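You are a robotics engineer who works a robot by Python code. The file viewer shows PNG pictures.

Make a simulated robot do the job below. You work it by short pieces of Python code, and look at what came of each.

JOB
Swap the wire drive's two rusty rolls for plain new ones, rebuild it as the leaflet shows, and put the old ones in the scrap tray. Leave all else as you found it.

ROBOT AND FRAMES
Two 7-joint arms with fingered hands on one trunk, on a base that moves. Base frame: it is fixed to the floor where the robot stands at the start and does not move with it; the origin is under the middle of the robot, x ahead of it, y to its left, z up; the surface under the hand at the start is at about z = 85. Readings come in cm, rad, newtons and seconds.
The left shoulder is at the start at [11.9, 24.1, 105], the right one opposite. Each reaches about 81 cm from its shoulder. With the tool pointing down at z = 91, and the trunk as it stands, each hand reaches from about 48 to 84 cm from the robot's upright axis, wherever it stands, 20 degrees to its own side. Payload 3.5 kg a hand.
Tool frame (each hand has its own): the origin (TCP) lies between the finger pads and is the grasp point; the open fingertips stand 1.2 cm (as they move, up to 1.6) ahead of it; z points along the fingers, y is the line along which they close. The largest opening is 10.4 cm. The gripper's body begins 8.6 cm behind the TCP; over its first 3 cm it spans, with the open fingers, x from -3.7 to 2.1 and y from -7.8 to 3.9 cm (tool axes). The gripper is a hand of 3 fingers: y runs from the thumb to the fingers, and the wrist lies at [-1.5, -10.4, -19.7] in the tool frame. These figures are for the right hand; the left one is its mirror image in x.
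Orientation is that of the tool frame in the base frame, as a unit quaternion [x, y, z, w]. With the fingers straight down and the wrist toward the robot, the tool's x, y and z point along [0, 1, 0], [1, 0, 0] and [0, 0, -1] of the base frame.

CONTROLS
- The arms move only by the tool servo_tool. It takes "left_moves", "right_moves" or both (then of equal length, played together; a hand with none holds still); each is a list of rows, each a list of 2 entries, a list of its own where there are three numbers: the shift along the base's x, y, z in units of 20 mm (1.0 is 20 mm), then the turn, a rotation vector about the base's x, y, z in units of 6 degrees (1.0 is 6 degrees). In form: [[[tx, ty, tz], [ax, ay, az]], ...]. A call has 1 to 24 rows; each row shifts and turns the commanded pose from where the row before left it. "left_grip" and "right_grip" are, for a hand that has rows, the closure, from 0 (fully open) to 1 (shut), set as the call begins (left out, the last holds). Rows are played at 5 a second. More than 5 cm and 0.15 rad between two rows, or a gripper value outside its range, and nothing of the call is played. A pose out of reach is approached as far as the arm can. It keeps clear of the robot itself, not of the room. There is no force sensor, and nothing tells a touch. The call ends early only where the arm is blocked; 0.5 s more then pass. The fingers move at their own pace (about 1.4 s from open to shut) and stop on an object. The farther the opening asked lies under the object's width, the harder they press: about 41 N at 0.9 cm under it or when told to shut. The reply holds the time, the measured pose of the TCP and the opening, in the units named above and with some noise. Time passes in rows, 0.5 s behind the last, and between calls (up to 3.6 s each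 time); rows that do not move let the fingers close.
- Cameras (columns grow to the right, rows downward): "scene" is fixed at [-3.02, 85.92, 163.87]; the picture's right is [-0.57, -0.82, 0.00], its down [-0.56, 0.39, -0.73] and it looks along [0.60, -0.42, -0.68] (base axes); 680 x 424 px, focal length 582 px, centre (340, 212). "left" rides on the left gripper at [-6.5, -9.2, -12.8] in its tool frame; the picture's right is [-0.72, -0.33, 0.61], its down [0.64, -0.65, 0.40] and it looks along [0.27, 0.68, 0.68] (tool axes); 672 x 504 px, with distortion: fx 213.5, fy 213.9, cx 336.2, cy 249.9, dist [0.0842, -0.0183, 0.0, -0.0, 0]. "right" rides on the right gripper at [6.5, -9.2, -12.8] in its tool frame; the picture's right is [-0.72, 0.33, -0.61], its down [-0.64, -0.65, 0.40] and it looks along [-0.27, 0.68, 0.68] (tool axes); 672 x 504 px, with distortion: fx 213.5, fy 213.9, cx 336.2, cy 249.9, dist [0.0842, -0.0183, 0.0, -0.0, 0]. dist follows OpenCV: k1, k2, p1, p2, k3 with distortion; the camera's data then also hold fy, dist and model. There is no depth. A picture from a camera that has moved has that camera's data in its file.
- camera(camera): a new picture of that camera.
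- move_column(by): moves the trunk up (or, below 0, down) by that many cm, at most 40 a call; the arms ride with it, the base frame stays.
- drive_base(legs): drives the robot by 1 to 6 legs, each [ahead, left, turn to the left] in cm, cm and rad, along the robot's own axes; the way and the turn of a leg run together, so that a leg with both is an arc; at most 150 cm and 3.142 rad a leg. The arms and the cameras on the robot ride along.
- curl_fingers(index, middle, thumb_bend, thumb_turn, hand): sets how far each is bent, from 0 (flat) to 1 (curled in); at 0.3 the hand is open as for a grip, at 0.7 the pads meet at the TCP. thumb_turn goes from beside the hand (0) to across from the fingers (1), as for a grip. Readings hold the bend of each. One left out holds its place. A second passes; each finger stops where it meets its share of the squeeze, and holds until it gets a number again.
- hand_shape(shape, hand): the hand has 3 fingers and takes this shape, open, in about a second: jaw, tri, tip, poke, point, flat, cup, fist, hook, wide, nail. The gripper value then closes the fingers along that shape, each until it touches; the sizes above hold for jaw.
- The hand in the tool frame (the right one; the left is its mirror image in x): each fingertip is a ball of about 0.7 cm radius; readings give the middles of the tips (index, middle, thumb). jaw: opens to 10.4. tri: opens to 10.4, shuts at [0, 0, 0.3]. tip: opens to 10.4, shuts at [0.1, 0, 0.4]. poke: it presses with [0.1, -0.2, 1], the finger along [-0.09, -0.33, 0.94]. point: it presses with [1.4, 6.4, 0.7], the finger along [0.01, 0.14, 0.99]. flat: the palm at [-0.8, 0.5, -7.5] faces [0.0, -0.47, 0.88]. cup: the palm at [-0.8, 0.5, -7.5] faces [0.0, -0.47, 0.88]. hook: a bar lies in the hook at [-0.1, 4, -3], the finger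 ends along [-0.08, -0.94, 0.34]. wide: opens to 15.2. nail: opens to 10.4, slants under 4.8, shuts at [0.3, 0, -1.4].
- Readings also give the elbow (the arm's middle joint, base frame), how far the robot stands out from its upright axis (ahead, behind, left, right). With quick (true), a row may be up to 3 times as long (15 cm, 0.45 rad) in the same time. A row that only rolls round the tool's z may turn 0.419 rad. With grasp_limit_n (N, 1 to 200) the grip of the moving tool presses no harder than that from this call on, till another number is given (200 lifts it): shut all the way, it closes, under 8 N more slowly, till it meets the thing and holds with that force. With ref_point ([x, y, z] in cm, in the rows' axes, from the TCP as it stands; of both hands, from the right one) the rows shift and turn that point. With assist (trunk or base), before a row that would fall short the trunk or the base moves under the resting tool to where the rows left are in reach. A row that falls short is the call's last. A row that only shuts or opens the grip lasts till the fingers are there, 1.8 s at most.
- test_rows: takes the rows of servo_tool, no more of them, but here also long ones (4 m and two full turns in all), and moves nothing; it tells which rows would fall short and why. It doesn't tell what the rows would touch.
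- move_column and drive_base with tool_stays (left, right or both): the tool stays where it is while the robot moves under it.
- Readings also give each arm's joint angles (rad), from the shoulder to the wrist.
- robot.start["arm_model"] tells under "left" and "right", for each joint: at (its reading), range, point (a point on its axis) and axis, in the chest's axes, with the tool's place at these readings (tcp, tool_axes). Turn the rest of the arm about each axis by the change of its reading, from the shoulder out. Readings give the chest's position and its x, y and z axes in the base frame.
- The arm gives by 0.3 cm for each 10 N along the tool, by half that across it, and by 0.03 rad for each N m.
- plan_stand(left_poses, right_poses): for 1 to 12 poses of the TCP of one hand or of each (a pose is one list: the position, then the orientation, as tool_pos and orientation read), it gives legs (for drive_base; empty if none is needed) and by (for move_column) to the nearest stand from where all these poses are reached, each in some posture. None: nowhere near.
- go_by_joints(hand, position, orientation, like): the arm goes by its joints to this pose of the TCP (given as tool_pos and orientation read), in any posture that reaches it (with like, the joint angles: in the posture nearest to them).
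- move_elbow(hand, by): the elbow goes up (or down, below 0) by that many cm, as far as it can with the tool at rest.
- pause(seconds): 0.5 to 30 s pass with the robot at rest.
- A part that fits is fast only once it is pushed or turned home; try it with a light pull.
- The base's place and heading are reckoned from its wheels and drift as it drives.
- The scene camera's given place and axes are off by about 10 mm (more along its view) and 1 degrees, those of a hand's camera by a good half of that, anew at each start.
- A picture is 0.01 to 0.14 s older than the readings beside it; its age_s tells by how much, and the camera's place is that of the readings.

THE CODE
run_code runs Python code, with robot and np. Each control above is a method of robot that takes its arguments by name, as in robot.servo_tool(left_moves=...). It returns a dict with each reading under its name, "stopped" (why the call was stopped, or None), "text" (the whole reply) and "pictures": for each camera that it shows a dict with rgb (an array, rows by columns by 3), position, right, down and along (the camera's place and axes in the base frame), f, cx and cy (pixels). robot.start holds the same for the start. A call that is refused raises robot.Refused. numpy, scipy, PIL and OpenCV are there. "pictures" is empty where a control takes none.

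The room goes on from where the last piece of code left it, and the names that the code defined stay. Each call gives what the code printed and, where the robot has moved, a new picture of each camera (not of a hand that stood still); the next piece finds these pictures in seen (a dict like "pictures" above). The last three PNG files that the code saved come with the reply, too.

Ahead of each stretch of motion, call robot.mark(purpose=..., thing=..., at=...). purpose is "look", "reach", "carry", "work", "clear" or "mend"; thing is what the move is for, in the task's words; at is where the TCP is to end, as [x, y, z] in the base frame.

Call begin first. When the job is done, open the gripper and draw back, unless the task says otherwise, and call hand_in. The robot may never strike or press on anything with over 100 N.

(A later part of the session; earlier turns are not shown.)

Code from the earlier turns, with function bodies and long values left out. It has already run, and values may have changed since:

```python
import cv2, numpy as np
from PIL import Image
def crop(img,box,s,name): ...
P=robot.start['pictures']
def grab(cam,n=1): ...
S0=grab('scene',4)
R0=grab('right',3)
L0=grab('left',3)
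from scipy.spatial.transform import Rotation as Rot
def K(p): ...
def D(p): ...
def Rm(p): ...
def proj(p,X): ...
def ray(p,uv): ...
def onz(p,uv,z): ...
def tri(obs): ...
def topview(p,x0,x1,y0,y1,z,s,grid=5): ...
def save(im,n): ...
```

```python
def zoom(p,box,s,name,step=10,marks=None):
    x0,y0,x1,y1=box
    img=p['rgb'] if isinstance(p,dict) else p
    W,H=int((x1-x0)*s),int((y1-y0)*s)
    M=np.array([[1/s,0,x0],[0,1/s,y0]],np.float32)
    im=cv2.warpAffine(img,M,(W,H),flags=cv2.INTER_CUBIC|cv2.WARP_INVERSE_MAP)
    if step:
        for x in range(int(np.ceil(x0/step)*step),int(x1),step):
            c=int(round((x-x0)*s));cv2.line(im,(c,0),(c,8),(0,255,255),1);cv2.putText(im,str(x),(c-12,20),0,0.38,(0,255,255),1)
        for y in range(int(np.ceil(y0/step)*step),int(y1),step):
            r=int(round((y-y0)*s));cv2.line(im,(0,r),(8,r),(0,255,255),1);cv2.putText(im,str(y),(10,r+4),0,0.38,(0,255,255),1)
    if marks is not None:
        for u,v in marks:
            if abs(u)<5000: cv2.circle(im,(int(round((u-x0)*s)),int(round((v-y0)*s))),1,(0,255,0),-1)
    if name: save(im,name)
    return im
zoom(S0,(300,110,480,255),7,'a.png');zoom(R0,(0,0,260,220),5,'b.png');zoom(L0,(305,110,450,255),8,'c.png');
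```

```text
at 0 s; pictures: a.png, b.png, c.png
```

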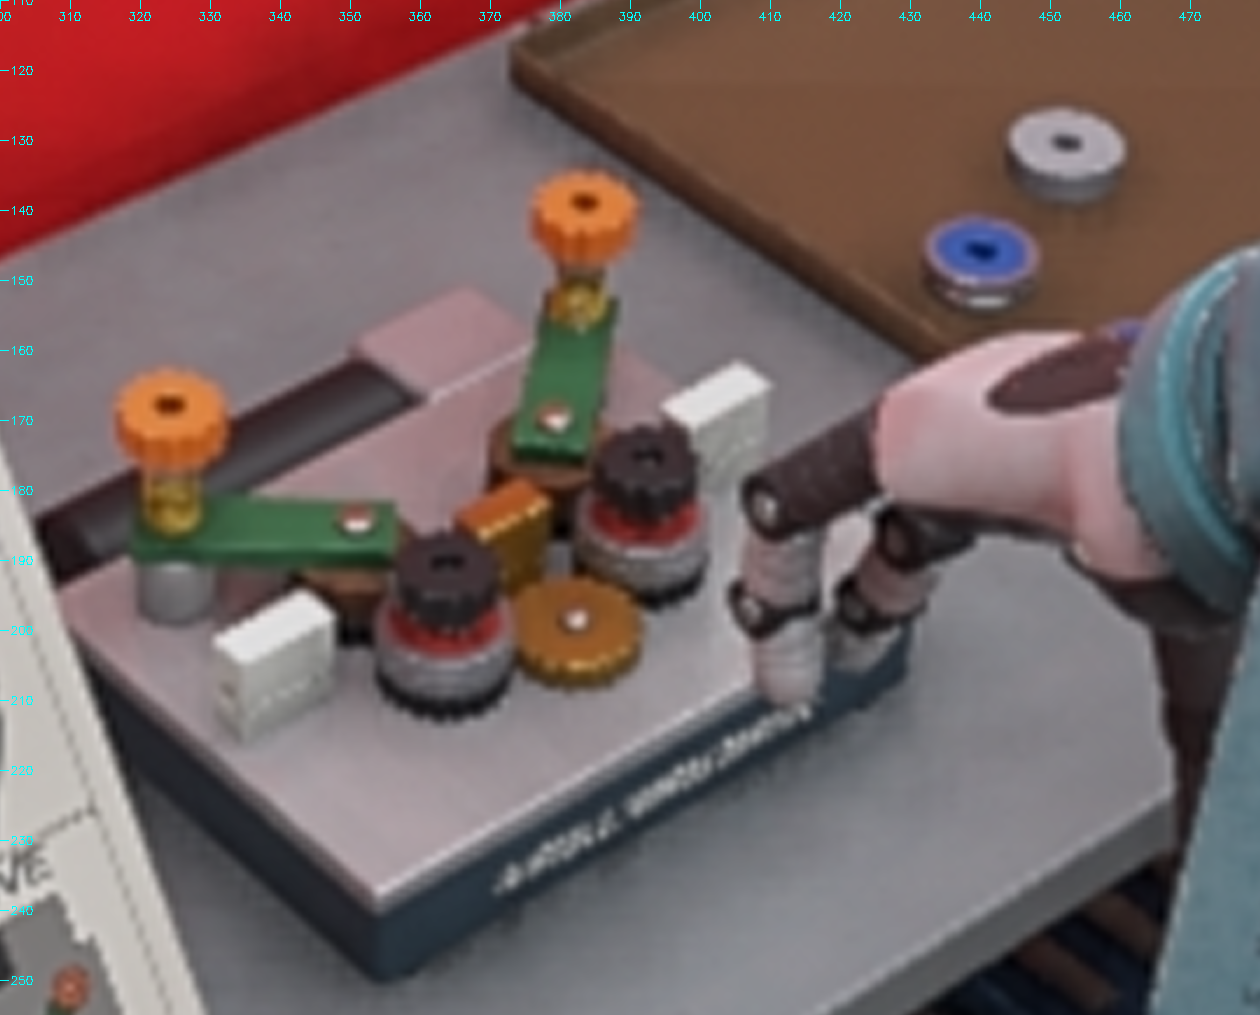

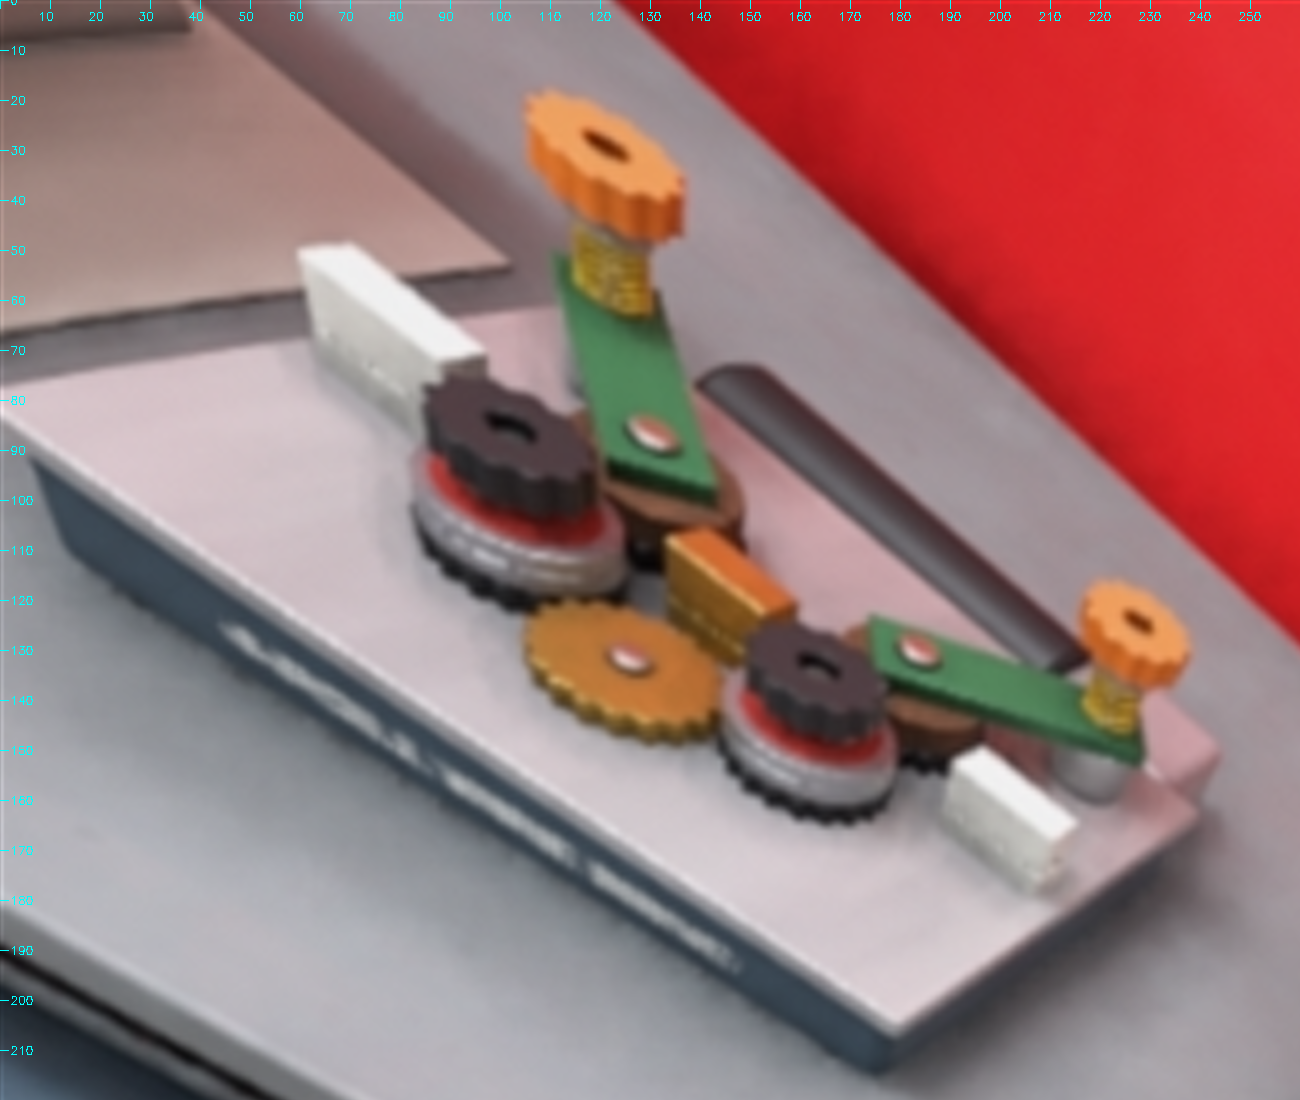

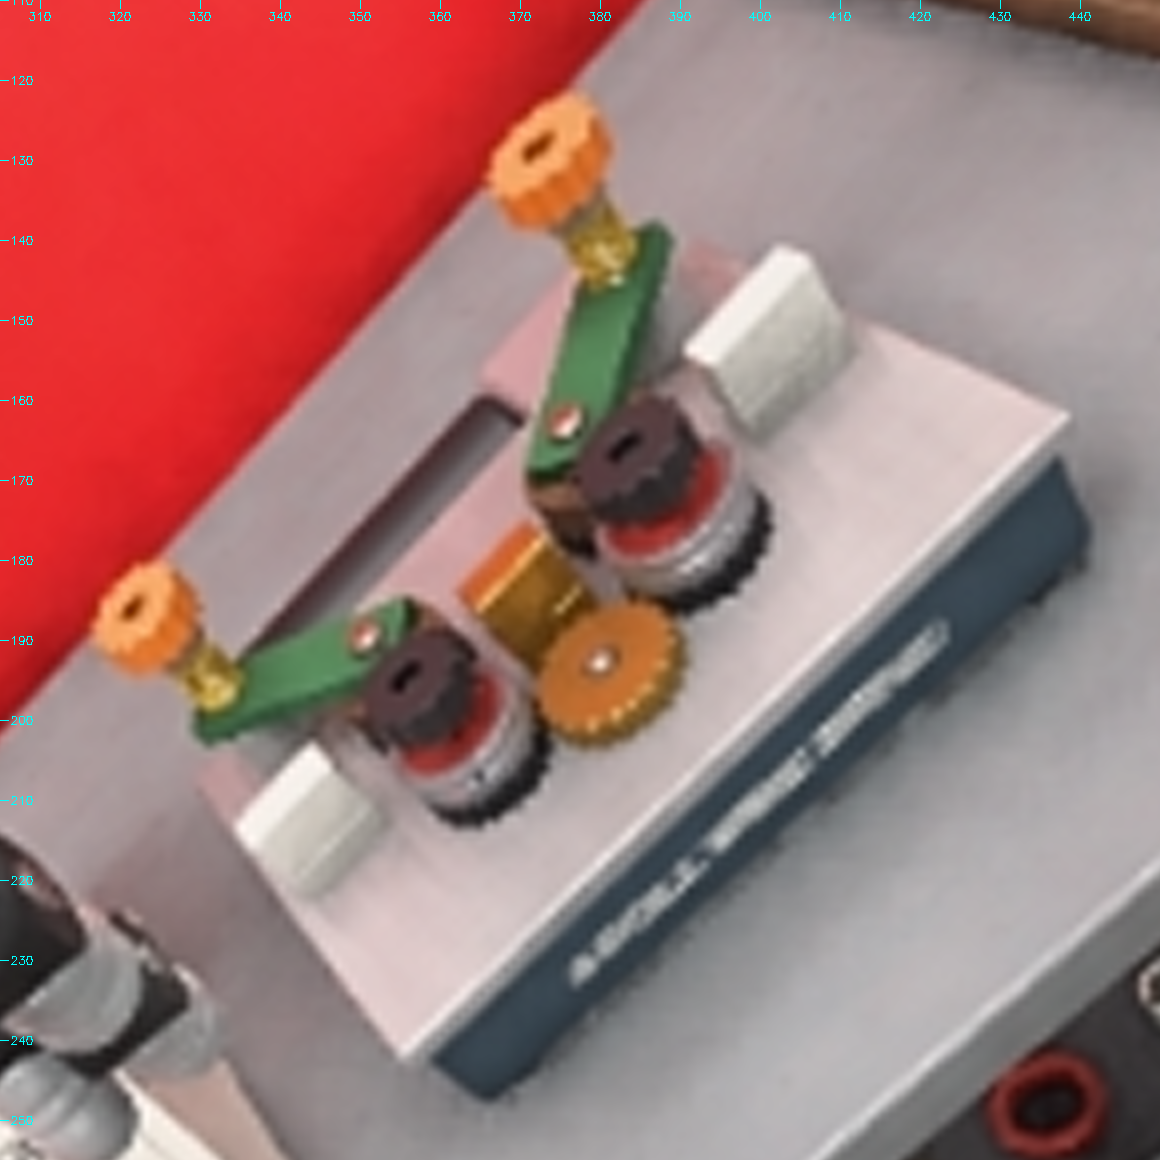

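```python
np.set_printoptions(precision=2,suppress=True,linewidth=150)
oS=dict(kL=(324.3,167.9),kR=(383.6,138.9),pL=(350.9,184.3),pR=(379.1,169.7),bL=(363.9,190.4),bR=(392.4,175.0),g=(382.1,198.4),FL=(353.9,237.6),n1=(452.4,130.4),bl1=(440.1,145.7))
oR=dict(kL=(121,29.2),kR=(227.6,124.4),pL=(130.4,86.6),pR=(184,130),bL=(102.2,85.4),bR=(163.6,133.6),g=(126,131.4),FR=(179,205.6),n1=(317.4,238.2),bl1=(291,227.2),bl2=(275.6,249))
oL=dict(kL=(321.5,186),kR=(372.3,128.6),pL=(350.8,189.5),pR=(375.5,162.6),bL=(355.6,194.6),bR=(382.9,165.8),g=(380,192.6),FL=(355.6,242.3),FR=(438.6,161.8),n1=(480.2,60.5),bl1=(461.9,91.4),bl2=(491.4,95.4))
for k in oL:
    obs=[(p,np.array(o[k])) for p,o in ((S0,oS),(R0,oR),(L0,oL)) if k in o]
    print(k,*tri(obs))
print('leaf top right',tri([(S0,np.array((277.7,111))),(L0,np.array((232.5,166)))]))
print('leaf bot right',tri([(S0,np.array((334.5,270))),(L0,np.array((350,270)))]))
print('n2',onz(S0,(519.6,115),86.7))
# leaflet rectified
src=np.float32([[12.3,221],[277.7,111],[334.5,270],[110.5,404]]);dst=np.float32([[0,0],[1500,0],[1500,1100],[0,1100]])
save(cv2.warpPerspective(S0['rgb'],cv2.getPerspectiveTransform(src,dst),(1500,1100),flags=cv2.INTER_LANCZOS4),'a.png')
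zoom(R0,(340,200,672,504),4,'b.png');zoom(S0,(440,40,680,424),3,'c.png');
```

```text
kL [67.93 40.09 96.17] [array([0.8, 0.8]), array([ 1.9, -1. ]), array([-0.1,  0.7])]
kR [68.94 25.35 96.08] [array([1. , 0.7]), array([ 1.6, -1.4]), array([-0.1,  1.3])]
pL [64.88 36.06 92.37] [array([1.2, 0.8]), array([ 2.3, -0.7]), array([-0.5,  0.9])]
pR [65.42 28.91 92.32] [array([1.1, 0.6]), array([ 1.9, -1.3]), array([-0.2,  1.3])]
bL [61.1  35.83 93.39] [array([1.2, 0.9]), array([ 2.5, -1.3]), array([-0.3,  0.8])]
bR [61.6  28.67 93.34] [array([1.4, 1. ]), array([ 2.4, -1.9]), array([-0.2,  1.2])]
g [60.06 32.16 90.34] [array([1.3, 0.8]), array([ 2.4, -1.1]), array([-0.5,  1. ])]
FL [55.97 41.9  88.8 ] [array([0.3, 0.8]), array([-0.4, -0.7])]
FR [56.14 21.61 89.6 ] [array([ 0.6, -1.8]), array([1.6, 0.5])]
n1 [73.12  1.2  86.19] [array([1.6, 0.1]), array([ 1.3, -1.6]), array([-0.5,  2.9])]
bl1 [70.28  7.5  86.14] [array([1.7, 0.5]), array([ 1.5, -1.4]), array([-0.8,  2.4])]
bl2 [62.35  7.37 87.02] [array([ 0.4, -1.3]), array([1.7, 0.3])]
leaf top right (array([ 69.05,  48.33, 111.08]), [array([-0.1,  0.7]), array([-0.3, -0.7])])
leaf bot right (array([54.42, 47.22, 84.93]), [array([0.3, 0.7]), array([-0.4, -0.5])])
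n2 [ 68.48 -15.37  86.7 ]
at 0 s; pictures: a.png, b.png, c.png
```

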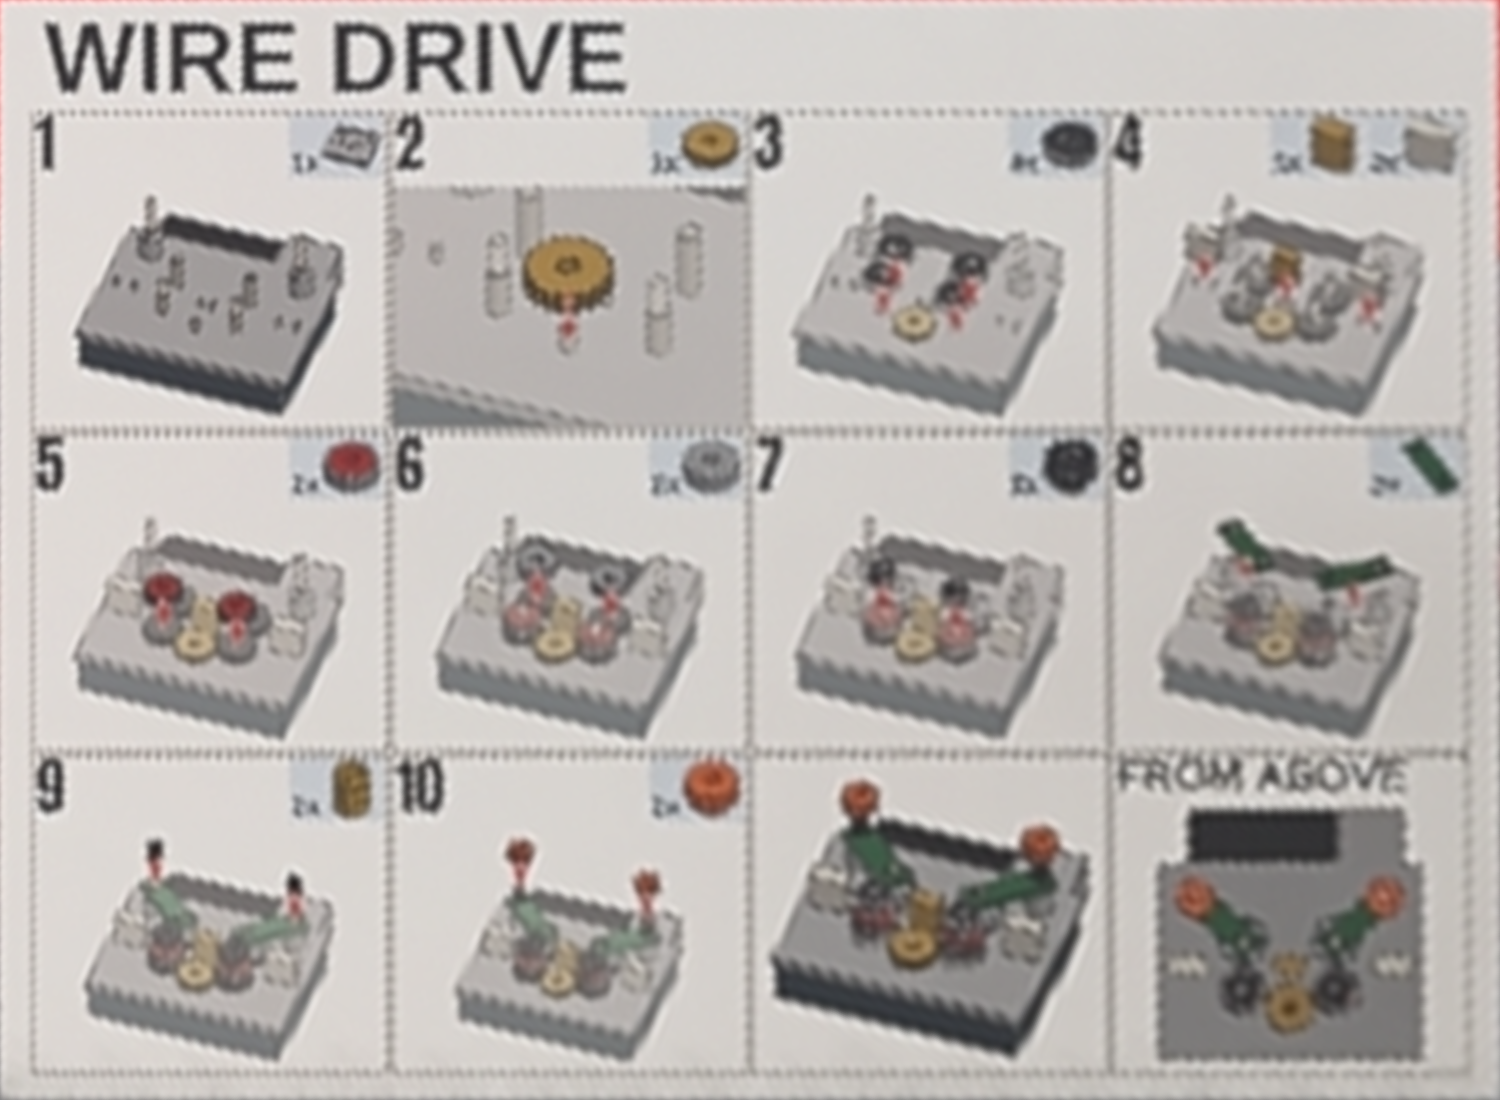

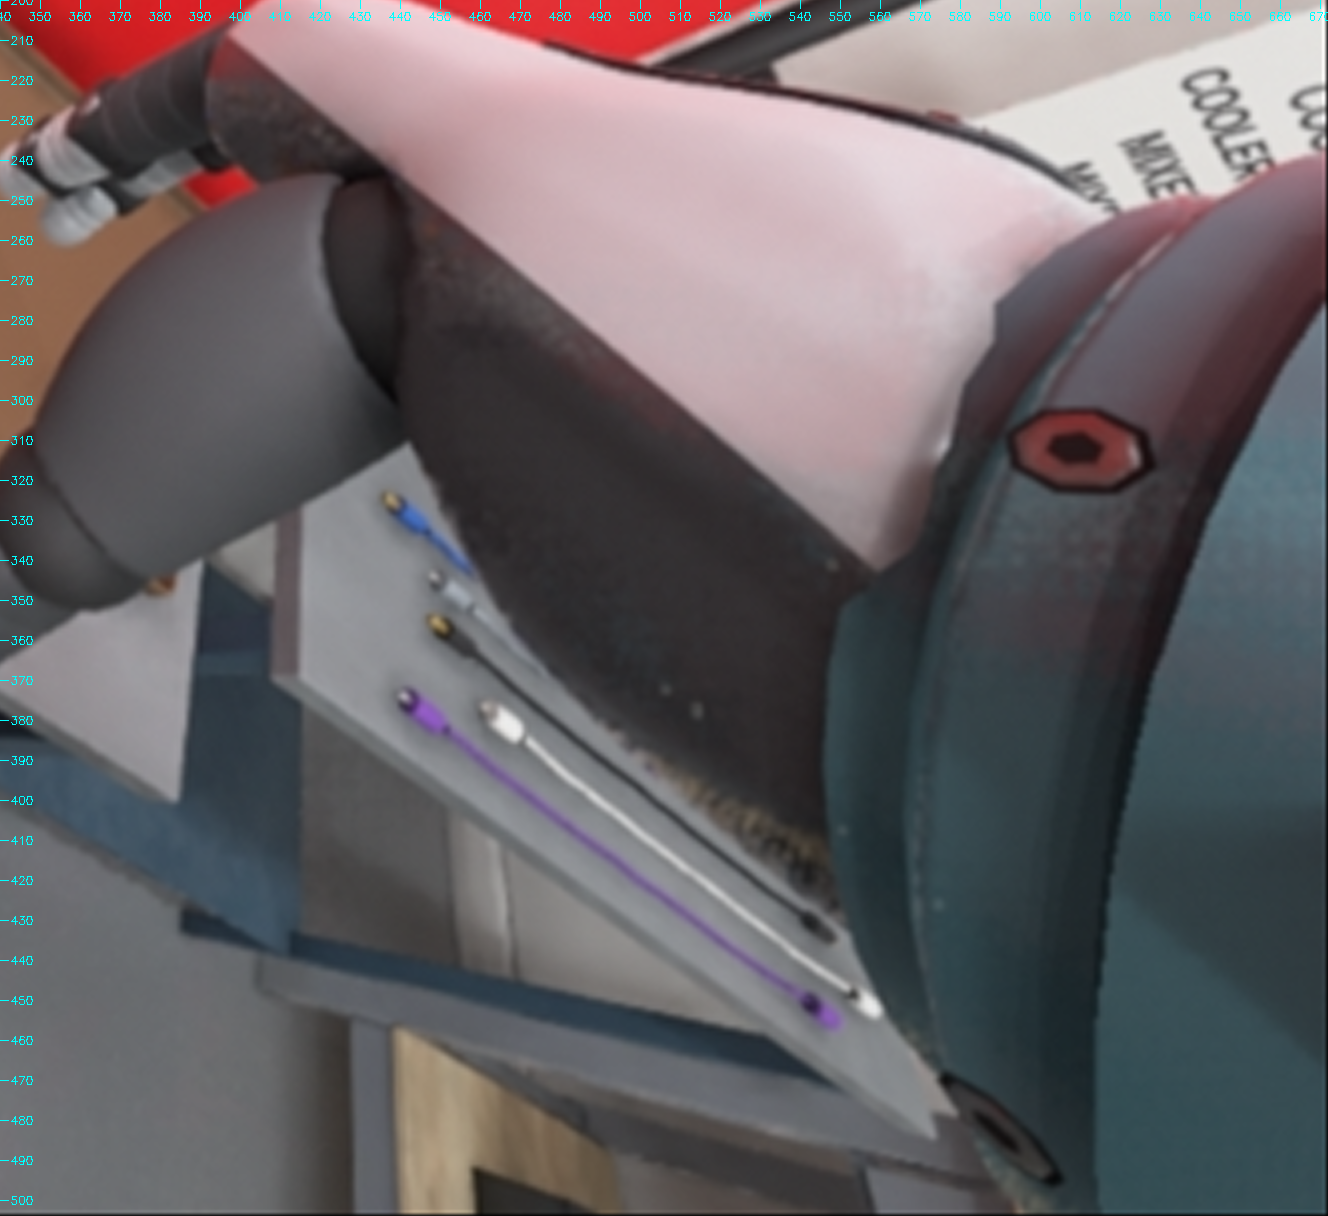

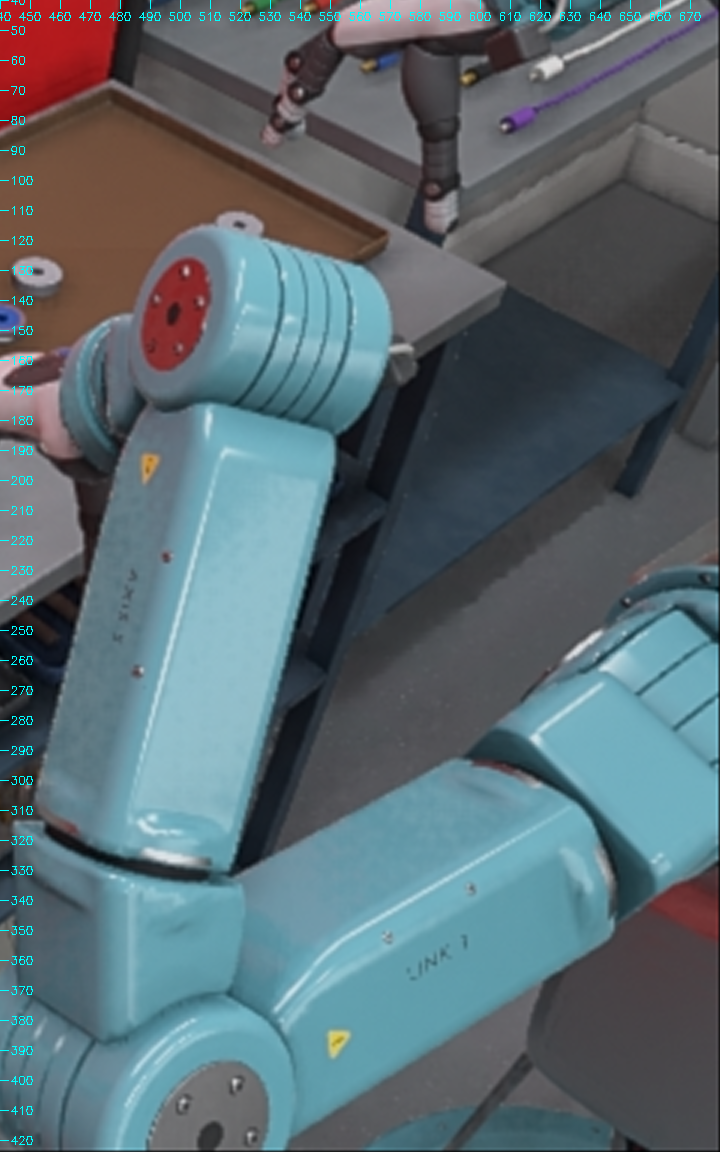

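```python
def Ryaw(deg):
    a=np.radians(deg);c,s=np.cos(a),np.sin(a)
    return np.array([[-s,c,0],[c,s,0],[0,0,-1.]]).T
def pose(p,yaw): return list(map(float,p))+list(Rot.from_matrix(Ryaw(yaw)).as_quat())
rp=[pose((64.9,36,91),86),pose((65.4,29,91),86),pose((68,40,96),45),pose((68,40,102),45),pose((69,25.3,96),45),pose((68.5,-16,86),20),pose((73,1,86),30),pose((57,16,86),45),pose((75,16,86),45)]
lp=[pose((66.4,38,92),-37),pose((66.4,38,100),-37)]
print(robot.plan_stand(right_poses=rp,left_poses=lp))
print(robot.plan_stand(right_poses=rp))
for z in (0,15,25,35): print(z,onz(R0,(75,457),z),onz(L0,(645,385),z))
print(onz(R0,(243,383),0),onz(L0,(385,393),0),onz(L0,(638,222),0))
AM=robot.start['arm_model']
def fk(side,q,all=False):
    m=AM[side];R=np.eye(3);t=np.zeros(3);pts=[]
    for i in range(7):
        a=np.array(m['axis'][i]);p=np.array(m['point'][i]);pts.append(R@p+t)
        Ri=Rot.from_rotvec(a/np.linalg.norm(a)*(q[i]-m['at'][i])).as_matrix()
        t=t+R@(p-Ri@p);R=R@Ri
    T=R@np.array(m['tcp'])+t;A=R@np.array(m['tool_axes']).T
    return (T,A,pts) if all else (T,A)
from scipy.optimize import least_squares
CH=np.array(robot.start['chest axes']).T;CP=np.array(robot.start['chest position'])
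def ik(side,p,R,cp,ch,q0):
    lo,hi=np.array(AM[side]['range']).T
    def f(q):
        T,A=fk(side,q)
        return np.r_[(cp+ch@T-p),20*Rot.from_matrix(ch@A@R.T).as_rotvec(),0.05*(q-q0),0.1*(q[5])]
    s=least_squares(f,np.clip(q0,lo+.02,hi-.02),bounds=(lo,hi));return s.x,np.linalg.norm(s.fun[:6])
for dx,dy,dz in((12,25,0),(14,22,0),(14,22,8)):
    print(dx,dy,dz)
    for side,ps in(('right',rp),('left',lp)):
        for P_ in ps:
            q,e=ik(side,np.array(P_[:3]),Rot.from_quat(P_[3:]).as_matrix(),CP+[dx,dy,dz],CH,np.array(AM[side]['at']))
            print(side,np.array(P_[:3]),q,round(e,2),CP+[dx,dy,dz]+CH@fk(side,q,1)[2][3])
```

```text
{'stopped': None, 'text': 'legs: [[15.0, 30.0, 0.0]]\nby: 0.0', 'legs': [[15.0, 30.0, 0.0]], 'by': 0.0, 'pictures': {}}
{'stopped': None, 'text': 'legs: [[15.0, 30.0, 0.0]]\nby: 0.0', 'legs': [[15.0, 30.0, 0.0]], 'by': 0.0, 'pictures': {}}
0 [19.39  7.59  0.  ] [17.44 12.09  0.  ]
15 [21.62  7.87 15.  ] [18.53 14.83 15.  ]
25 [23.1   8.06 25.  ] [19.26 16.65 25.  ]
35 [24.58  8.24 35.  ] [19.98 18.48 35.  ]
[ 53.83 -26.45   0.  ] [47.24 92.45  0.  ] [ 54.67 -28.65  -0.  ]
12 25 0
right [64.9 36.  91. ] [ 2.03  0.19 -1.62  1.62 -1.57  0.88 -3.  ] 4.35 [ 53.56  -1.8  110.29]
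right [65.4 29.  91. ] [ 2.07  0.38 -1.67  1.8  -1.57  0.86 -3.  ] 5.1 [ 52.24  -7.73 111.08]
right [68. 40. 96.] [ 2.37 -0.09 -1.91  1.29 -1.31  0.83 -2.53] 0.0 [ 50.18   6.24 119.03]
right [ 68.  40. 102.] [ 2.44 -0.1  -1.83  1.18 -1.2   0.95 -2.65] 0.0 [ 49.     6.61 120.92]
right [69.  25.3 96. ] [ 2.43  0.36 -1.98  1.67 -1.35  0.78 -2.63] 0.0 [ 48.93  -7.16 119.94]
right [ 68.5 -16.   86. ] [ 2.5   1.34 -2.3   1.81 -1.57  0.8  -3.  ] 1.1 [ 32.08 -27.96 108.78]
right [73.  1. 86.] [ 2.26  0.93 -2.1   1.76 -1.57  0.71 -2.82] 0.0 [ 42.72 -21.82 111.59]
right [57. 16. 86.] [ 2.56  0.65 -2.33  2.35 -2.03  0.58 -2.  ] 0.0 [ 44.3  -15.75 119.87]
right [75. 16. 86.] [ 2.13  0.55 -1.96  1.56 -1.46  0.7  -2.92] 0.0 [ 50.16 -12.64 111.45]
left [66.4 38.  92. ] [-0.4   2.55  0.67  2.01  1.77 -0.47  0.58] 0.0 [ 42.1   64.27 123.79]
left [ 66.4  38.  100. ] [-0.26  2.55  0.73  1.91  2.12 -0.64  0.31] 0.0 [ 39.25  64.26 126.19]
14 22 0
right [64.9 36.  91. ] [ 2.01  0.1  -1.58  1.58 -1.57  0.91 -3.  ] 3.46 [ 55.79  -2.27 109.67]
right [65.4 29.  91. ] [ 2.03  0.31 -1.6   1.76 -1.57  0.91 -3.  ] 4.0 [ 55.03  -8.5  110.04]
right [68. 40. 96.] [ 2.4  -0.17 -1.9   1.26 -1.31  0.83 -2.47] 0.0 [ 51.39   5.76 119.3 ]
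right [ 68.  40. 102.] [ 2.46 -0.18 -1.83  1.14 -1.2   0.95 -2.59] 0.0 [ 50.2    6.03 121.12]
right [69.  25.3 96. ] [ 2.47  0.28 -1.99  1.69 -1.37  0.75 -2.52] 0.0 [ 50.8   -7.9  121.17]
right [ 68.5 -16.   86. ] [ 2.06  1.42 -1.78  1.9  -1.64  0.92 -2.97] 0.0 [ 33.23 -31.42 105.94]
right [73.  1. 86.] [ 2.35  0.88 -2.21  1.87 -1.65  0.67 -2.62] 0.0 [ 45.06 -23.86 113.57]
right [57. 16. 86.] [ 2.56  0.54 -2.28  2.39 -2.12  0.62 -1.78] 0.0 [ 47.6  -15.59 121.16]
right [75. 16. 86.] [ 2.19  0.49 -2.03  1.64 -1.52  0.66 -2.75] 0.0 [ 52.48 -14.08 113.03]
left [66.4 38.  92. ] [-0.33  2.45  0.61  2.1   1.75 -0.48  0.54] 0.0 [ 41.69  64.12 123.44]
left [ 66.4  38.  100. ] [-0.18  2.45  0.67  2.    2.11 -0.65  0.28] 0.0 [ 38.8   63.92 125.75]
14 22 8
right [64.9 36.  91. ] [ 2.02  0.07 -1.85  1.57 -1.57  0.64 -3.  ] 2.98 [ 55.86  -1.32 117.15]
right [65.4 29.  91. ] [ 2.1   0.25 -1.96  1.76 -1.57  0.56 -3.  ] 3.37 [ 55.05  -7.01 119.39]
right [68. 40. 96.] [ 2.28 -0.2  -2.01  1.33 -1.49  0.7  -2.3 ] 0.0 [ 52.78   6.35 124.05]
right [ 68.  40. 102.] [ 2.37 -0.17 -1.93  1.29 -1.35  0.8  -2.43] 0.0 [ 51.76   5.83 126.58]
right [69.  25.3 96. ] [ 2.37  0.25 -2.11  1.76 -1.62  0.61 -2.31] 0.0 [ 52.58  -6.97 126.39]
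right [ 68.5 -16.   86. ] [ 1.9   1.39 -1.87  1.87 -1.77  0.69 -2.92] 0.0 [ 34.06 -31.21 112.55]
right [73.  1. 86.] [ 2.17  0.85 -2.25  1.84 -1.92  0.53 -2.45] 0.0 [ 46.91 -23.23 118.09]
right [57. 16. 86.] [ 2.24  0.54 -2.28  2.36 -2.49  0.75 -1.65] 0.0 [ 51.61 -15.61 121.41]
right [75. 16. 86.] [ 2.05  0.46 -2.1   1.6  -1.72  0.53 -2.64] 0.0 [ 53.73 -13.23 117.04]
left [66.4 38.  92. ] [ 1.39  0.92 -1.06  2.13  1.11 -1.25  0.48] 0.0 [ 44.56  68.56 105.16]
left [ 66.4  38.  100. ] [-0.33  2.45  0.61  2.1   1.75 -0.48  0.54] 0.0 [ 41.69  64.12 131.44]
at 0 s; pictures: scene
```

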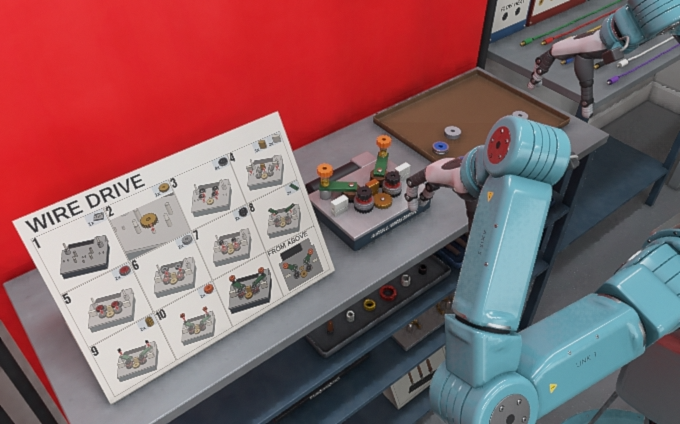

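```python
ST=dict(robot.start)
def cur(side,st=None):
    st=st or ST
    return np.array(st[side+'_tool_pos'],float),Rot.from_quat(st[side+'_orientation']).as_matrix()
def rows_to(p0,R0_,seq):
    rows=[]
    for p,R in seq:
        rows.append([list((np.array(p)-p0)/2),list(np.degrees(Rot.from_matrix(R@R0_.T).as_rotvec())/6)]);p0=np.array(p,float);R0_=R
    return rows
def test_stand(side,stand,seq):
    bx,by,th=stand;Rz=Rot.from_euler('z',th,degrees=True).as_matrix()
    s=[(Rz.T@(np.array(p,float)-[bx,by,0]),Rz.T@Ryaw(y)) for p,y in seq]
    r=robot.test_rows(**{side+'_moves':rows_to(*cur(side),s)})
    return r
seqR=[((69,25.3,103),45),((69,25.3,96),45),((57,16,97),45),((57,16,86),45),((57,16,100),45),((68,40,103),60),((68,40,96),60),((64.9,36,100),86),((64.9,36,91),86),((64.9,36,100),86),((75,-5,95),45),((68.5,-16,86),30),((68.5,-16,98),30),((65.4,29,100),86),((65.4,29,91),86)]
seqL=[((60,42,105),-37),((66.4,38,100),-37),((66.4,38,92),-37)]
for stand in((15,30,0),(12,20,15),(10,15,20),(12,18,25)):
    print(stand);r=test_stand('right',stand,seqR);print(r['text']);print(test_stand('left',stand,seqL)['text'])
print(r.keys())
```

```text
(15, 30, 0)
right hand would fall short: row 8, 9, 10, 11, 12, 13, 14, 15 (row 8: joint 7 at its end (1 is at the shoulder); short by 3.1 cm and 0.244 rad; another posture of the arm reaches the last pose; with assist the robot looks for a place from which the rows are in reach)
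right fingertips at the last pose, as now bent (base frame): [[50.3, 4.9, 90.7], [52.0, 4.9, 90.6], [50.1, -6.8, 90.8]]
every row is in reach
left fingertips at the last pose, as now bent (base frame): [[55.6, 4.0, 91.7], [56.7, 5.3, 91.6], [46.6, 11.6, 91.8]]
(12, 20, 15)
right hand would fall short: row 4, 5, 8, 9, 10, 11, 12, 13, 14, 15 (row 4: joint 4 at its end (1 is at the shoulder); short by 6.1 cm and 0.0 rad; another posture of the arm reaches the last pose; with assist the robot looks for a place from which the rows are in reach)
right fingertips at the last pose, as now bent (base frame): [[55.3, 0.6, 90.7], [57.0, 0.2, 90.6], [52.1, -10.6, 90.8]]
left hand would fall short: row 2, 3 (row 2: joint 2 at its end (1 is at the shoulder); short by 3.1 cm and 0.0 rad; another posture of the arm reaches the last pose; with assist the robot looks for a place from which the rows are in reach)
left fingertips at the last pose, as now bent (base frame): [[60.2, -1.6, 91.7], [61.7, -0.7, 91.6], [53.5, 8.0, 91.8]]
(10, 15, 20)
right hand would fall short: row 8, 9, 10, 11, 12, 13, 14, 15 (row 8: joint 7 at its end (1 is at the shoulder); short by 2.5 cm and 0.175 rad; another posture of the arm reaches the last pose; with assist the robot looks for a place from which the rows are in reach)
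right fingertips at the last pose, as now bent (base frame): [[58.8, -0.2, 90.7], [60.4, -0.8, 90.6], [54.5, -11.1, 90.8]]
left hand would fall short: row 2, 3 (row 2: joint 2 at its end (1 is at the shoulder); short by 7.2 cm and 0.0 rad; another posture of the arm reaches the last pose; with assist the robot looks for a place from which the rows are in reach)
left fingertips at the last pose, as now bent (base frame): [[63.5, -2.9, 91.7], [64.9, -2.0, 91.6], [57.6, 7.3, 91.8]]
(12, 18, 25)
right hand would fall short: row 3, 4, 5, 8, 9, 10, 11, 12, 13, 14, 15 (row 3: joint 4 at its end (1 is at the shoulder); short by 1.6 cm and 0.0 rad; another posture of the arm reaches the last pose; with assist the robot looks for a place from which the rows are in reach)
right fingertips at the last pose, as now bent (base frame): [[55.4, -7.2, 90.7], [57.0, -7.9, 90.6], [50.3, -17.7, 90.8]]
left hand would fall short: row 1, 2, 3 (row 1: joint 2 at its end (1 is at the shoulder); short by 3.2 cm and 0.087 rad; the last pose is in reach with the trunk moved by 5.0 cm; with assist the robot looks for a place from which the rows are in reach)
left fingertips at the last pose, as now bent (base frame): [[59.9, -10.3, 91.7], [61.4, -9.6, 91.6], [54.9, 0.4, 91.8]]
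dict_keys(['stopped', 'text', 'right hand would fall short', 'right fingertips at the last pose, as now bent (base frame)', 'pictures'])
at 0 s; pictures: scene
```

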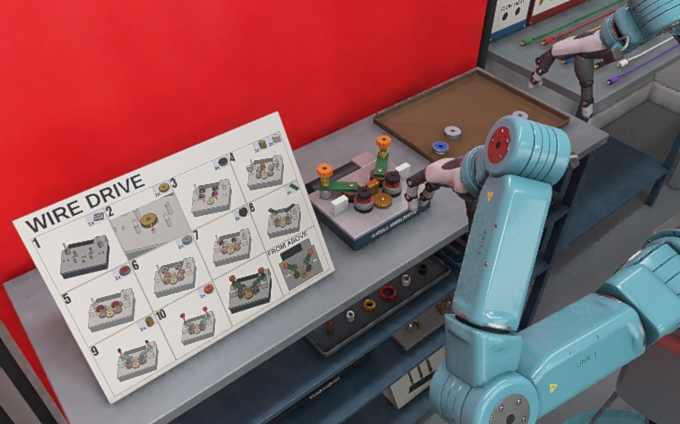

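```python
seqQ=[((69,25.3,103),20),((69,25.3,96),20),((57,16,97),20),((57,16,86),20),((57,16,100),20),((68,40,103),0),((68,40,96),0),((66.4,38,100),-37),((66.4,38,92),-37),((66.4,38,100),-37),((62,16,97),0),((62,16,86),0),((67,27,100),45),((64.9,36,100),86),((64.9,36,91),86),((64.9,36,100),86),((75,-5,95),30),((68.5,-16,86),10),((68.5,-16,98),10),((65.4,29,100),86),((65.4,29,91),86),((73,1,98),30),((73,1,86),30)]
import io,contextlib
for stand in((0,0,0),(8,0,0),(12,0,0),(15,0,0),(10,-8,0),(15,-8,0),(15,-15,0),(15,-5,15),(15,5,-15)):
    r=test_stand('left',stand,seqQ);print(stand,r['text'].split('\n')[0])
```

```text
(0, 0, 0) left hand would fall short: row 13, 14, 16, 17, 18, 19, 20, 21, 22, 23 (row 13: joint 2 at its end (1 is at the shoulder); short by 0.4 cm and 0.017 rad; another posture of the arm reaches the last pose; with assist the robot looks for a place from which the rows are in reach)
(8, 0, 0) left hand would fall short: row 17, 18, 19, 20, 22, 23 (row 17: joint 2, 6 at its end (1 is at the shoulder); short by 32.7 cm and 0.733 rad; another posture of the arm reaches the last pose; with assist the robot looks for a place from which the rows are in reach)
(12, 0, 0) left hand would fall short: row 17, 18, 19, 20, 22, 23 (row 17: joint 2, 6 at its end (1 is at the shoulder); short by 29.5 cm and 0.663 rad; another posture of the arm reaches the last pose; with assist the robot looks for a place from which the rows are in reach)
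(15, 0, 0) left hand would fall short: row 4, 5, 17, 18, 19, 20, 22, 23 (row 4: joint 4 at its end (1 is at the shoulder); short by 6.1 cm and 0.0 rad; another posture of the arm reaches the last pose; with assist the robot looks for a place from which the rows are in reach)
(10, -8, 0) left hand would fall short: row 17, 18, 19, 20, 22, 23 (row 17: joint 2 at its end (1 is at the shoulder); short by 21.3 cm and 0.489 rad; the last pose is in reach with the trunk moved by 5.0 cm; with assist the robot looks for a place from which the rows are in reach)
(15, -8, 0) left hand would fall short: row 3, 4, 5, 17, 18, 19, 20, 22, 23 (row 3: joint 4 at its end (1 is at the shoulder); short by 0.7 cm and 0.0 rad; another posture of the arm reaches the last pose; with assist the robot looks for a place from which the rows are in reach)
(15, -15, 0) left hand would fall short: row 4, 5, 17, 18, 19, 20, 22 (row 4: joint 4 at its end (1 is at the shoulder); short by 11.1 cm and 0.0 rad; another posture of the arm reaches the last pose; with assist the robot looks for a place from which the rows are in reach)
(15, -5, 15) left hand would fall short: row 4, 5, 6, 17, 18, 19, 20, 21, 22, 23 (row 4: joint 1, 2 at its end (1 is at the shoulder); short by 4.8 cm and 0.0 rad; another posture of the arm reaches the last pose; with assist the robot looks for a place from which the rows are in reach)
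(15, 5, -15) left hand would fall short: row 3, 4, 5, 6, 12, 13, 17, 18, 19, 20, 22, 23 (row 3: joint 4 at its end (1 is at the shoulder); short by 6.8 cm and 0.0 rad; another posture of the arm reaches the last pose; with assist the robot looks for a place from which the rows are in reach)
at 0 s; pictures: scene
```

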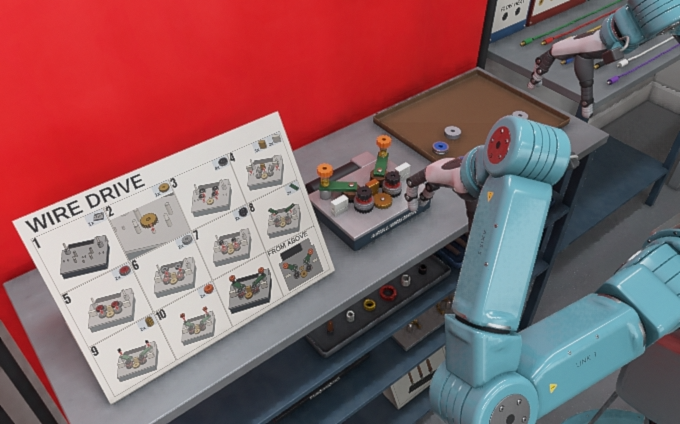

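```python
def wrap(a): return (a+np.pi)%(2*np.pi)-np.pi
def postures(side,p,R,cp,ch,n=40,seed=0):
    rng=np.random.default_rng(seed);lo,hi=np.array(AM[side]['range']).T;out=[]
    for i in range(n):
        q0=rng.uniform(lo,hi)
        def f(q):
            T,A=fk(side,q);return np.r_[(cp+ch@T-p),20*Rot.from_matrix(ch@A@R.T).as_rotvec()]
        s=least_squares(f,q0,bounds=(lo,hi),max_nfev=60)
        if np.linalg.norm(s.fun)<0.05: out.append((s.x,cp+ch@fk(side,s.x,1)[2][3],np.min(np.minimum(s.x-lo,hi-s.x))))
    return sorted(out,key=lambda a:a[1][2])
import time;t0=time.time()
for q,e,m in postures('right',np.array((64.9,36,91)),Ryaw(86),CP+[14,27,0],CH,60): print(q,e,round(m,2))
print(time.time()-t0)
```

```text
[ 1.2  -0.4  -0.33  1.52  0.62 -2.   -0.58] [49.24 15.52 90.38] 0.0
[ 1.24 -0.29 -0.45  1.52  0.79 -1.92 -0.47] [50.77 12.71 90.76] 0.09
[ 1.37 -0.1  -0.68  1.52  1.07 -1.73 -0.32] [53.29  7.67 93.03] 0.28
[ 1.42 -0.04 -0.77  1.52  1.16 -1.65 -0.28] [54.03  6.06 94.27] 0.36
[ 1.52  0.05 -0.93  1.52  1.3  -1.51 -0.23] [55.02  3.61 96.79] 0.46
[ 1.67  0.14 -1.14  1.52  1.48 -1.32 -0.2 ] [ 55.81   1.21 100.74] 0.55
[ 1.78  0.18 -1.29  1.52 -1.53  1.2   2.94] [ 56.     0.16 103.72] 0.06
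[ 1.87  0.2  -1.4   1.52  1.7  -1.11 -0.2 ] [ 55.97  -0.32 105.87] 0.6
[ 2.06  0.21 -1.65  1.52  1.93 -0.91 -0.26] [ 55.37  -0.55 110.9 ] 0.61
[ 2.09  0.21 -1.69  1.52 -1.17  0.89  2.86] [ 55.21  -0.47 111.67] 0.14
[ 2.11  0.2  -1.72  1.52 -1.15  0.87  2.85] [ 55.11  -0.41 112.13] 0.15
[ 2.28  0.16 -1.94  1.52 -0.86  0.71  2.71] [ 53.83   0.77 116.44] 0.29
[ 2.29  0.16 -1.96  1.52 -0.84  0.7   2.7 ] [ 53.73   0.87 116.68] 0.3
[ 2.42  0.09 -2.14  1.52 -0.52  0.6   2.5 ] [ 52.23   2.72 119.91] 0.42
[ 2.49  0.03 -2.25  1.52 -0.29  0.56  2.33] [ 51.18   4.14 121.59] 0.31
[ 2.59 -0.06 -2.41  1.52  0.1   0.55  2.05] [ 49.43   6.71 123.65] 0.16
14.975205421447754
at 0 s; pictures: none, as the robot has not moved
```

```python
q0=np.array(ST['right_joint angles'])
tgt=np.array((52,-6,106.));
def ik2(side,p,R,cp,ch,q0):
    lo,hi=np.array(AM[side]['range']).T
    def f(q):
        T,A=fk(side,q)
        return np.r_[(cp+ch@T-p),20*Rot.from_matrix(ch@A@R.T).as_rotvec(),0.03*(q-q0)]
    s=least_squares(f,np.clip(q0,lo+.02,hi-.02),bounds=(lo,hi));return s.x,np.linalg.norm(s.fun[:6])
q1,e=ik2('right',tgt,Ryaw(45),CP,CH,np.array([2.2,0.3,-1.6,1.6,1.7,-1.3,0.4]));print(q1,e)
for s in np.linspace(0,1,11):
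    T,A,pts=fk('right',q0+s*(q1-q0),1);print(round(s,1),CP+CH@T,CP+CH@pts[5],CP+CH@pts[3])
# what the right camera would see from the look pose
def camfrom(side,p,R):
    sg=1 if side=='right' else -1
    b=dict(R0 if side=='right' else L0);p0,R00=cur(side,robot.start)
    c=dict(b);c.pop('rgb')
    c['position']=np.array(p)+R@R00.T@(b['position']-p0)
    for k in('right','down','along'): c[k]=R@R00.T@b[k]
    return c
PTS=dict(kL=(67.93,40.09,96.17),kR=(68.94,25.35,96.08),pL=(64.88,36.06,92.37),pR=(65.42,28.91,92.32),n1=(73.1,1.2,86.2))
c=camfrom('right',tgt+[14,28,0],Ryaw(45));print(c['position'],{k:proj(c,v)[0] for k,v in PTS.items()})
```

```text
[ 2.31  0.61 -1.46  1.79  1.74 -1.27  0.49] 2.667384632819542e-05
0.0 [ 46.65   3.34 109.15] [ 36.22   1.85 128.89] [ 39.22 -23.75 117.99]
0.1 [ 40.62   8.66 108.1 ] [ 37.44   0.5  128.69] [ 39.16 -25.33 118.06]
0.2 [ 34.24  12.87 111.39] [ 38.6   -0.91 128.47] [ 39.02 -26.9  118.1 ]
0.3 [ 30.76  15.62 118.46] [ 39.72  -2.4  128.22] [ 38.81 -28.47 118.1 ]
0.4 [ 32.3   16.71 126.73] [ 40.78  -3.96 127.96] [ 38.53 -30.03 118.06]
0.5 [ 38.74  15.98 132.84] [ 41.78  -5.57 127.67] [ 38.17 -31.58 117.99]
0.6 [ 47.77  13.45 134.14] [ 42.71  -7.25 127.35] [ 37.74 -33.11 117.87]
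0.7 [ 55.89   9.45 129.96] [ 43.57  -8.98 126.99] [ 37.24 -34.62 117.72]
0.8 [ 59.97   4.52 121.82] [ 44.36 -10.77 126.61] [ 36.67 -36.1  117.53]
0.9 [ 58.47  -0.74 112.76] [ 45.06 -12.59 126.18] [ 36.03 -37.55 117.3 ]
1.0 [ 52.  -6. 106.] [ 45.68 -14.46 125.72] [ 35.33 -38.96 117.02]
[ 54.86  20.24 118.76] {'kL': array([264.95, 184.19]), 'kR': array([295.38, 286.16]), 'pL': array([237.5 , 221.63]), 'pR': array([250.47, 271.53]), 'n1': array([326.27, 493.26])}
at 0 s; pictures: none, as the robot has not moved
```

```python
LOG=[]
def upd(r,show=True):
    global ST
    ST={**ST,**{k:v for k,v in r.items() if k not in('pictures',)}}
    LOG.append({k:v for k,v in r.items() if k!='pictures'})
    if show:
        print('stopped:',r['stopped'],'t',r.get('t'))
        for s in('left','right'):
            if s+'_tool_pos' in r:
                R=Rot.from_quat(r[s+'_orientation']).as_matrix()
                print(s,r[s+'_tool_pos'],'yaw %.1f'%np.degrees(np.arctan2(R[1,1],R[0,1])),'z',R[:,2].round(3).tolist(),'w',r.get(s+'_grip_width'),'q',r.get(s+'_joint angles'))
    return r
robot.mark(purpose='reach',thing='right orange knob',at=[66,22,106])
try:
    r=upd(robot.go_by_joints(hand='right',position=[52,-6,106],orientation=pose((0,0,0),45)[3:],like=[float(a) for a in q1]))
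    print(r['text'])
except robot.Refused as e: print('refused',e)
```

```text
stopped: None t 4.8
left [35.56, 40.45, 107.4] yaw 0.0 z [0.0, -0.003, -1.0] w 10.38 q [0.513, 1.464, 0.846, 2.21, 1.758, -1.972, 0.613]
right [51.99, -6.03, 106.0] yaw 45.1 z [0.003, 0.001, -1.0] w 10.39 q [2.281, 0.609, -1.415, 1.794, 1.719, -1.292, 0.49]
t: 4.8
left_tool_pos: [35.56, 40.45, 107.4]
left_orientation: [0.707, 0.707, -0.001, 0.001]
left_grip_width: 10.38
left_shape: jaw
left_bend: [0.3, 0.3, 0.3, 0.97]
left_fingertips: [[-0.62, 5.73, 0.27], [1.04, 5.9, 0.33], [0.03, -5.9, 0.17]]
left_joint angles: [0.513, 1.464, 0.846, 2.21, 1.758, -1.972, 0.613]
left_elbow: [13.88, 54.22, 104.58]
right_tool_pos: [51.99, -6.03, 106.0]
right_orientation: [0.382, 0.924, 0.001, 0.001]
right_grip_width: 10.39
right_shape: jaw
right_bend: [0.3, 0.3, 0.3, 0.97]
right_fingertips: [[0.58, 5.76, 0.26], [-1.06, 5.9, 0.35], [-0.02, -5.85, 0.25]]
right_joint angles: [2.281, 0.609, -1.415, 1.794, 1.719, -1.292, 0.49]
right_elbow: [35.65, -38.95, 116.51]
trunk travel left (down, up): [-15.0, 60.4]
robot x, y, heading: [-0.22, -0.28, 0.001]
stands out: [58.8, 24.0, 60.9, 45.5]
chest position: [9.92, 0.01, 105.67]
chest axes: [[0.9608, 0.0, -0.2772], [0.0, 1.0, 0.0], [0.2772, 0.0, 0.9608]]
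at 5 s; pictures: scene, right
```

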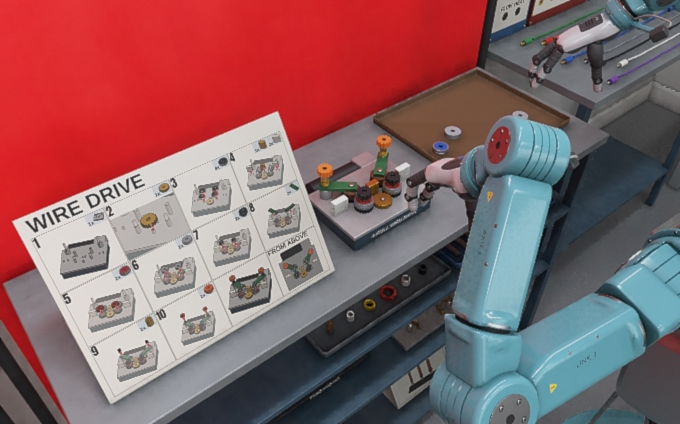

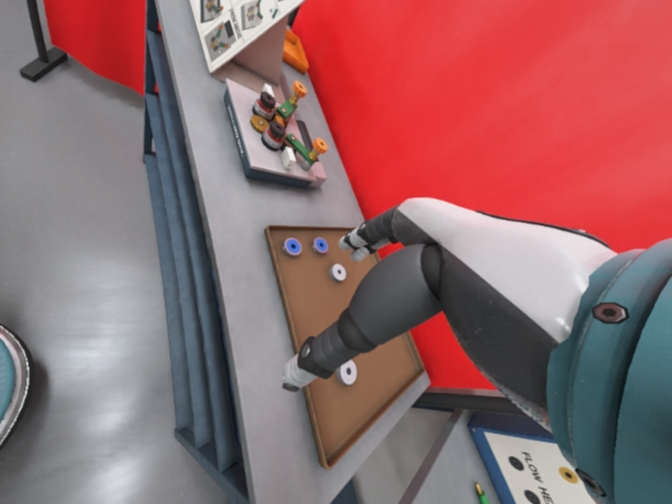

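```python
R1=grab('right',4)
zoom(R1,(190,0,340,130),8,'a.png')
save(topview(R1,45,95,-30,100,85,10),'b.png')
zoom(R1,(255,210,440,470),4,'c.png');
```

```text
at 5 s; pictures: a.png, b.png, c.png
```

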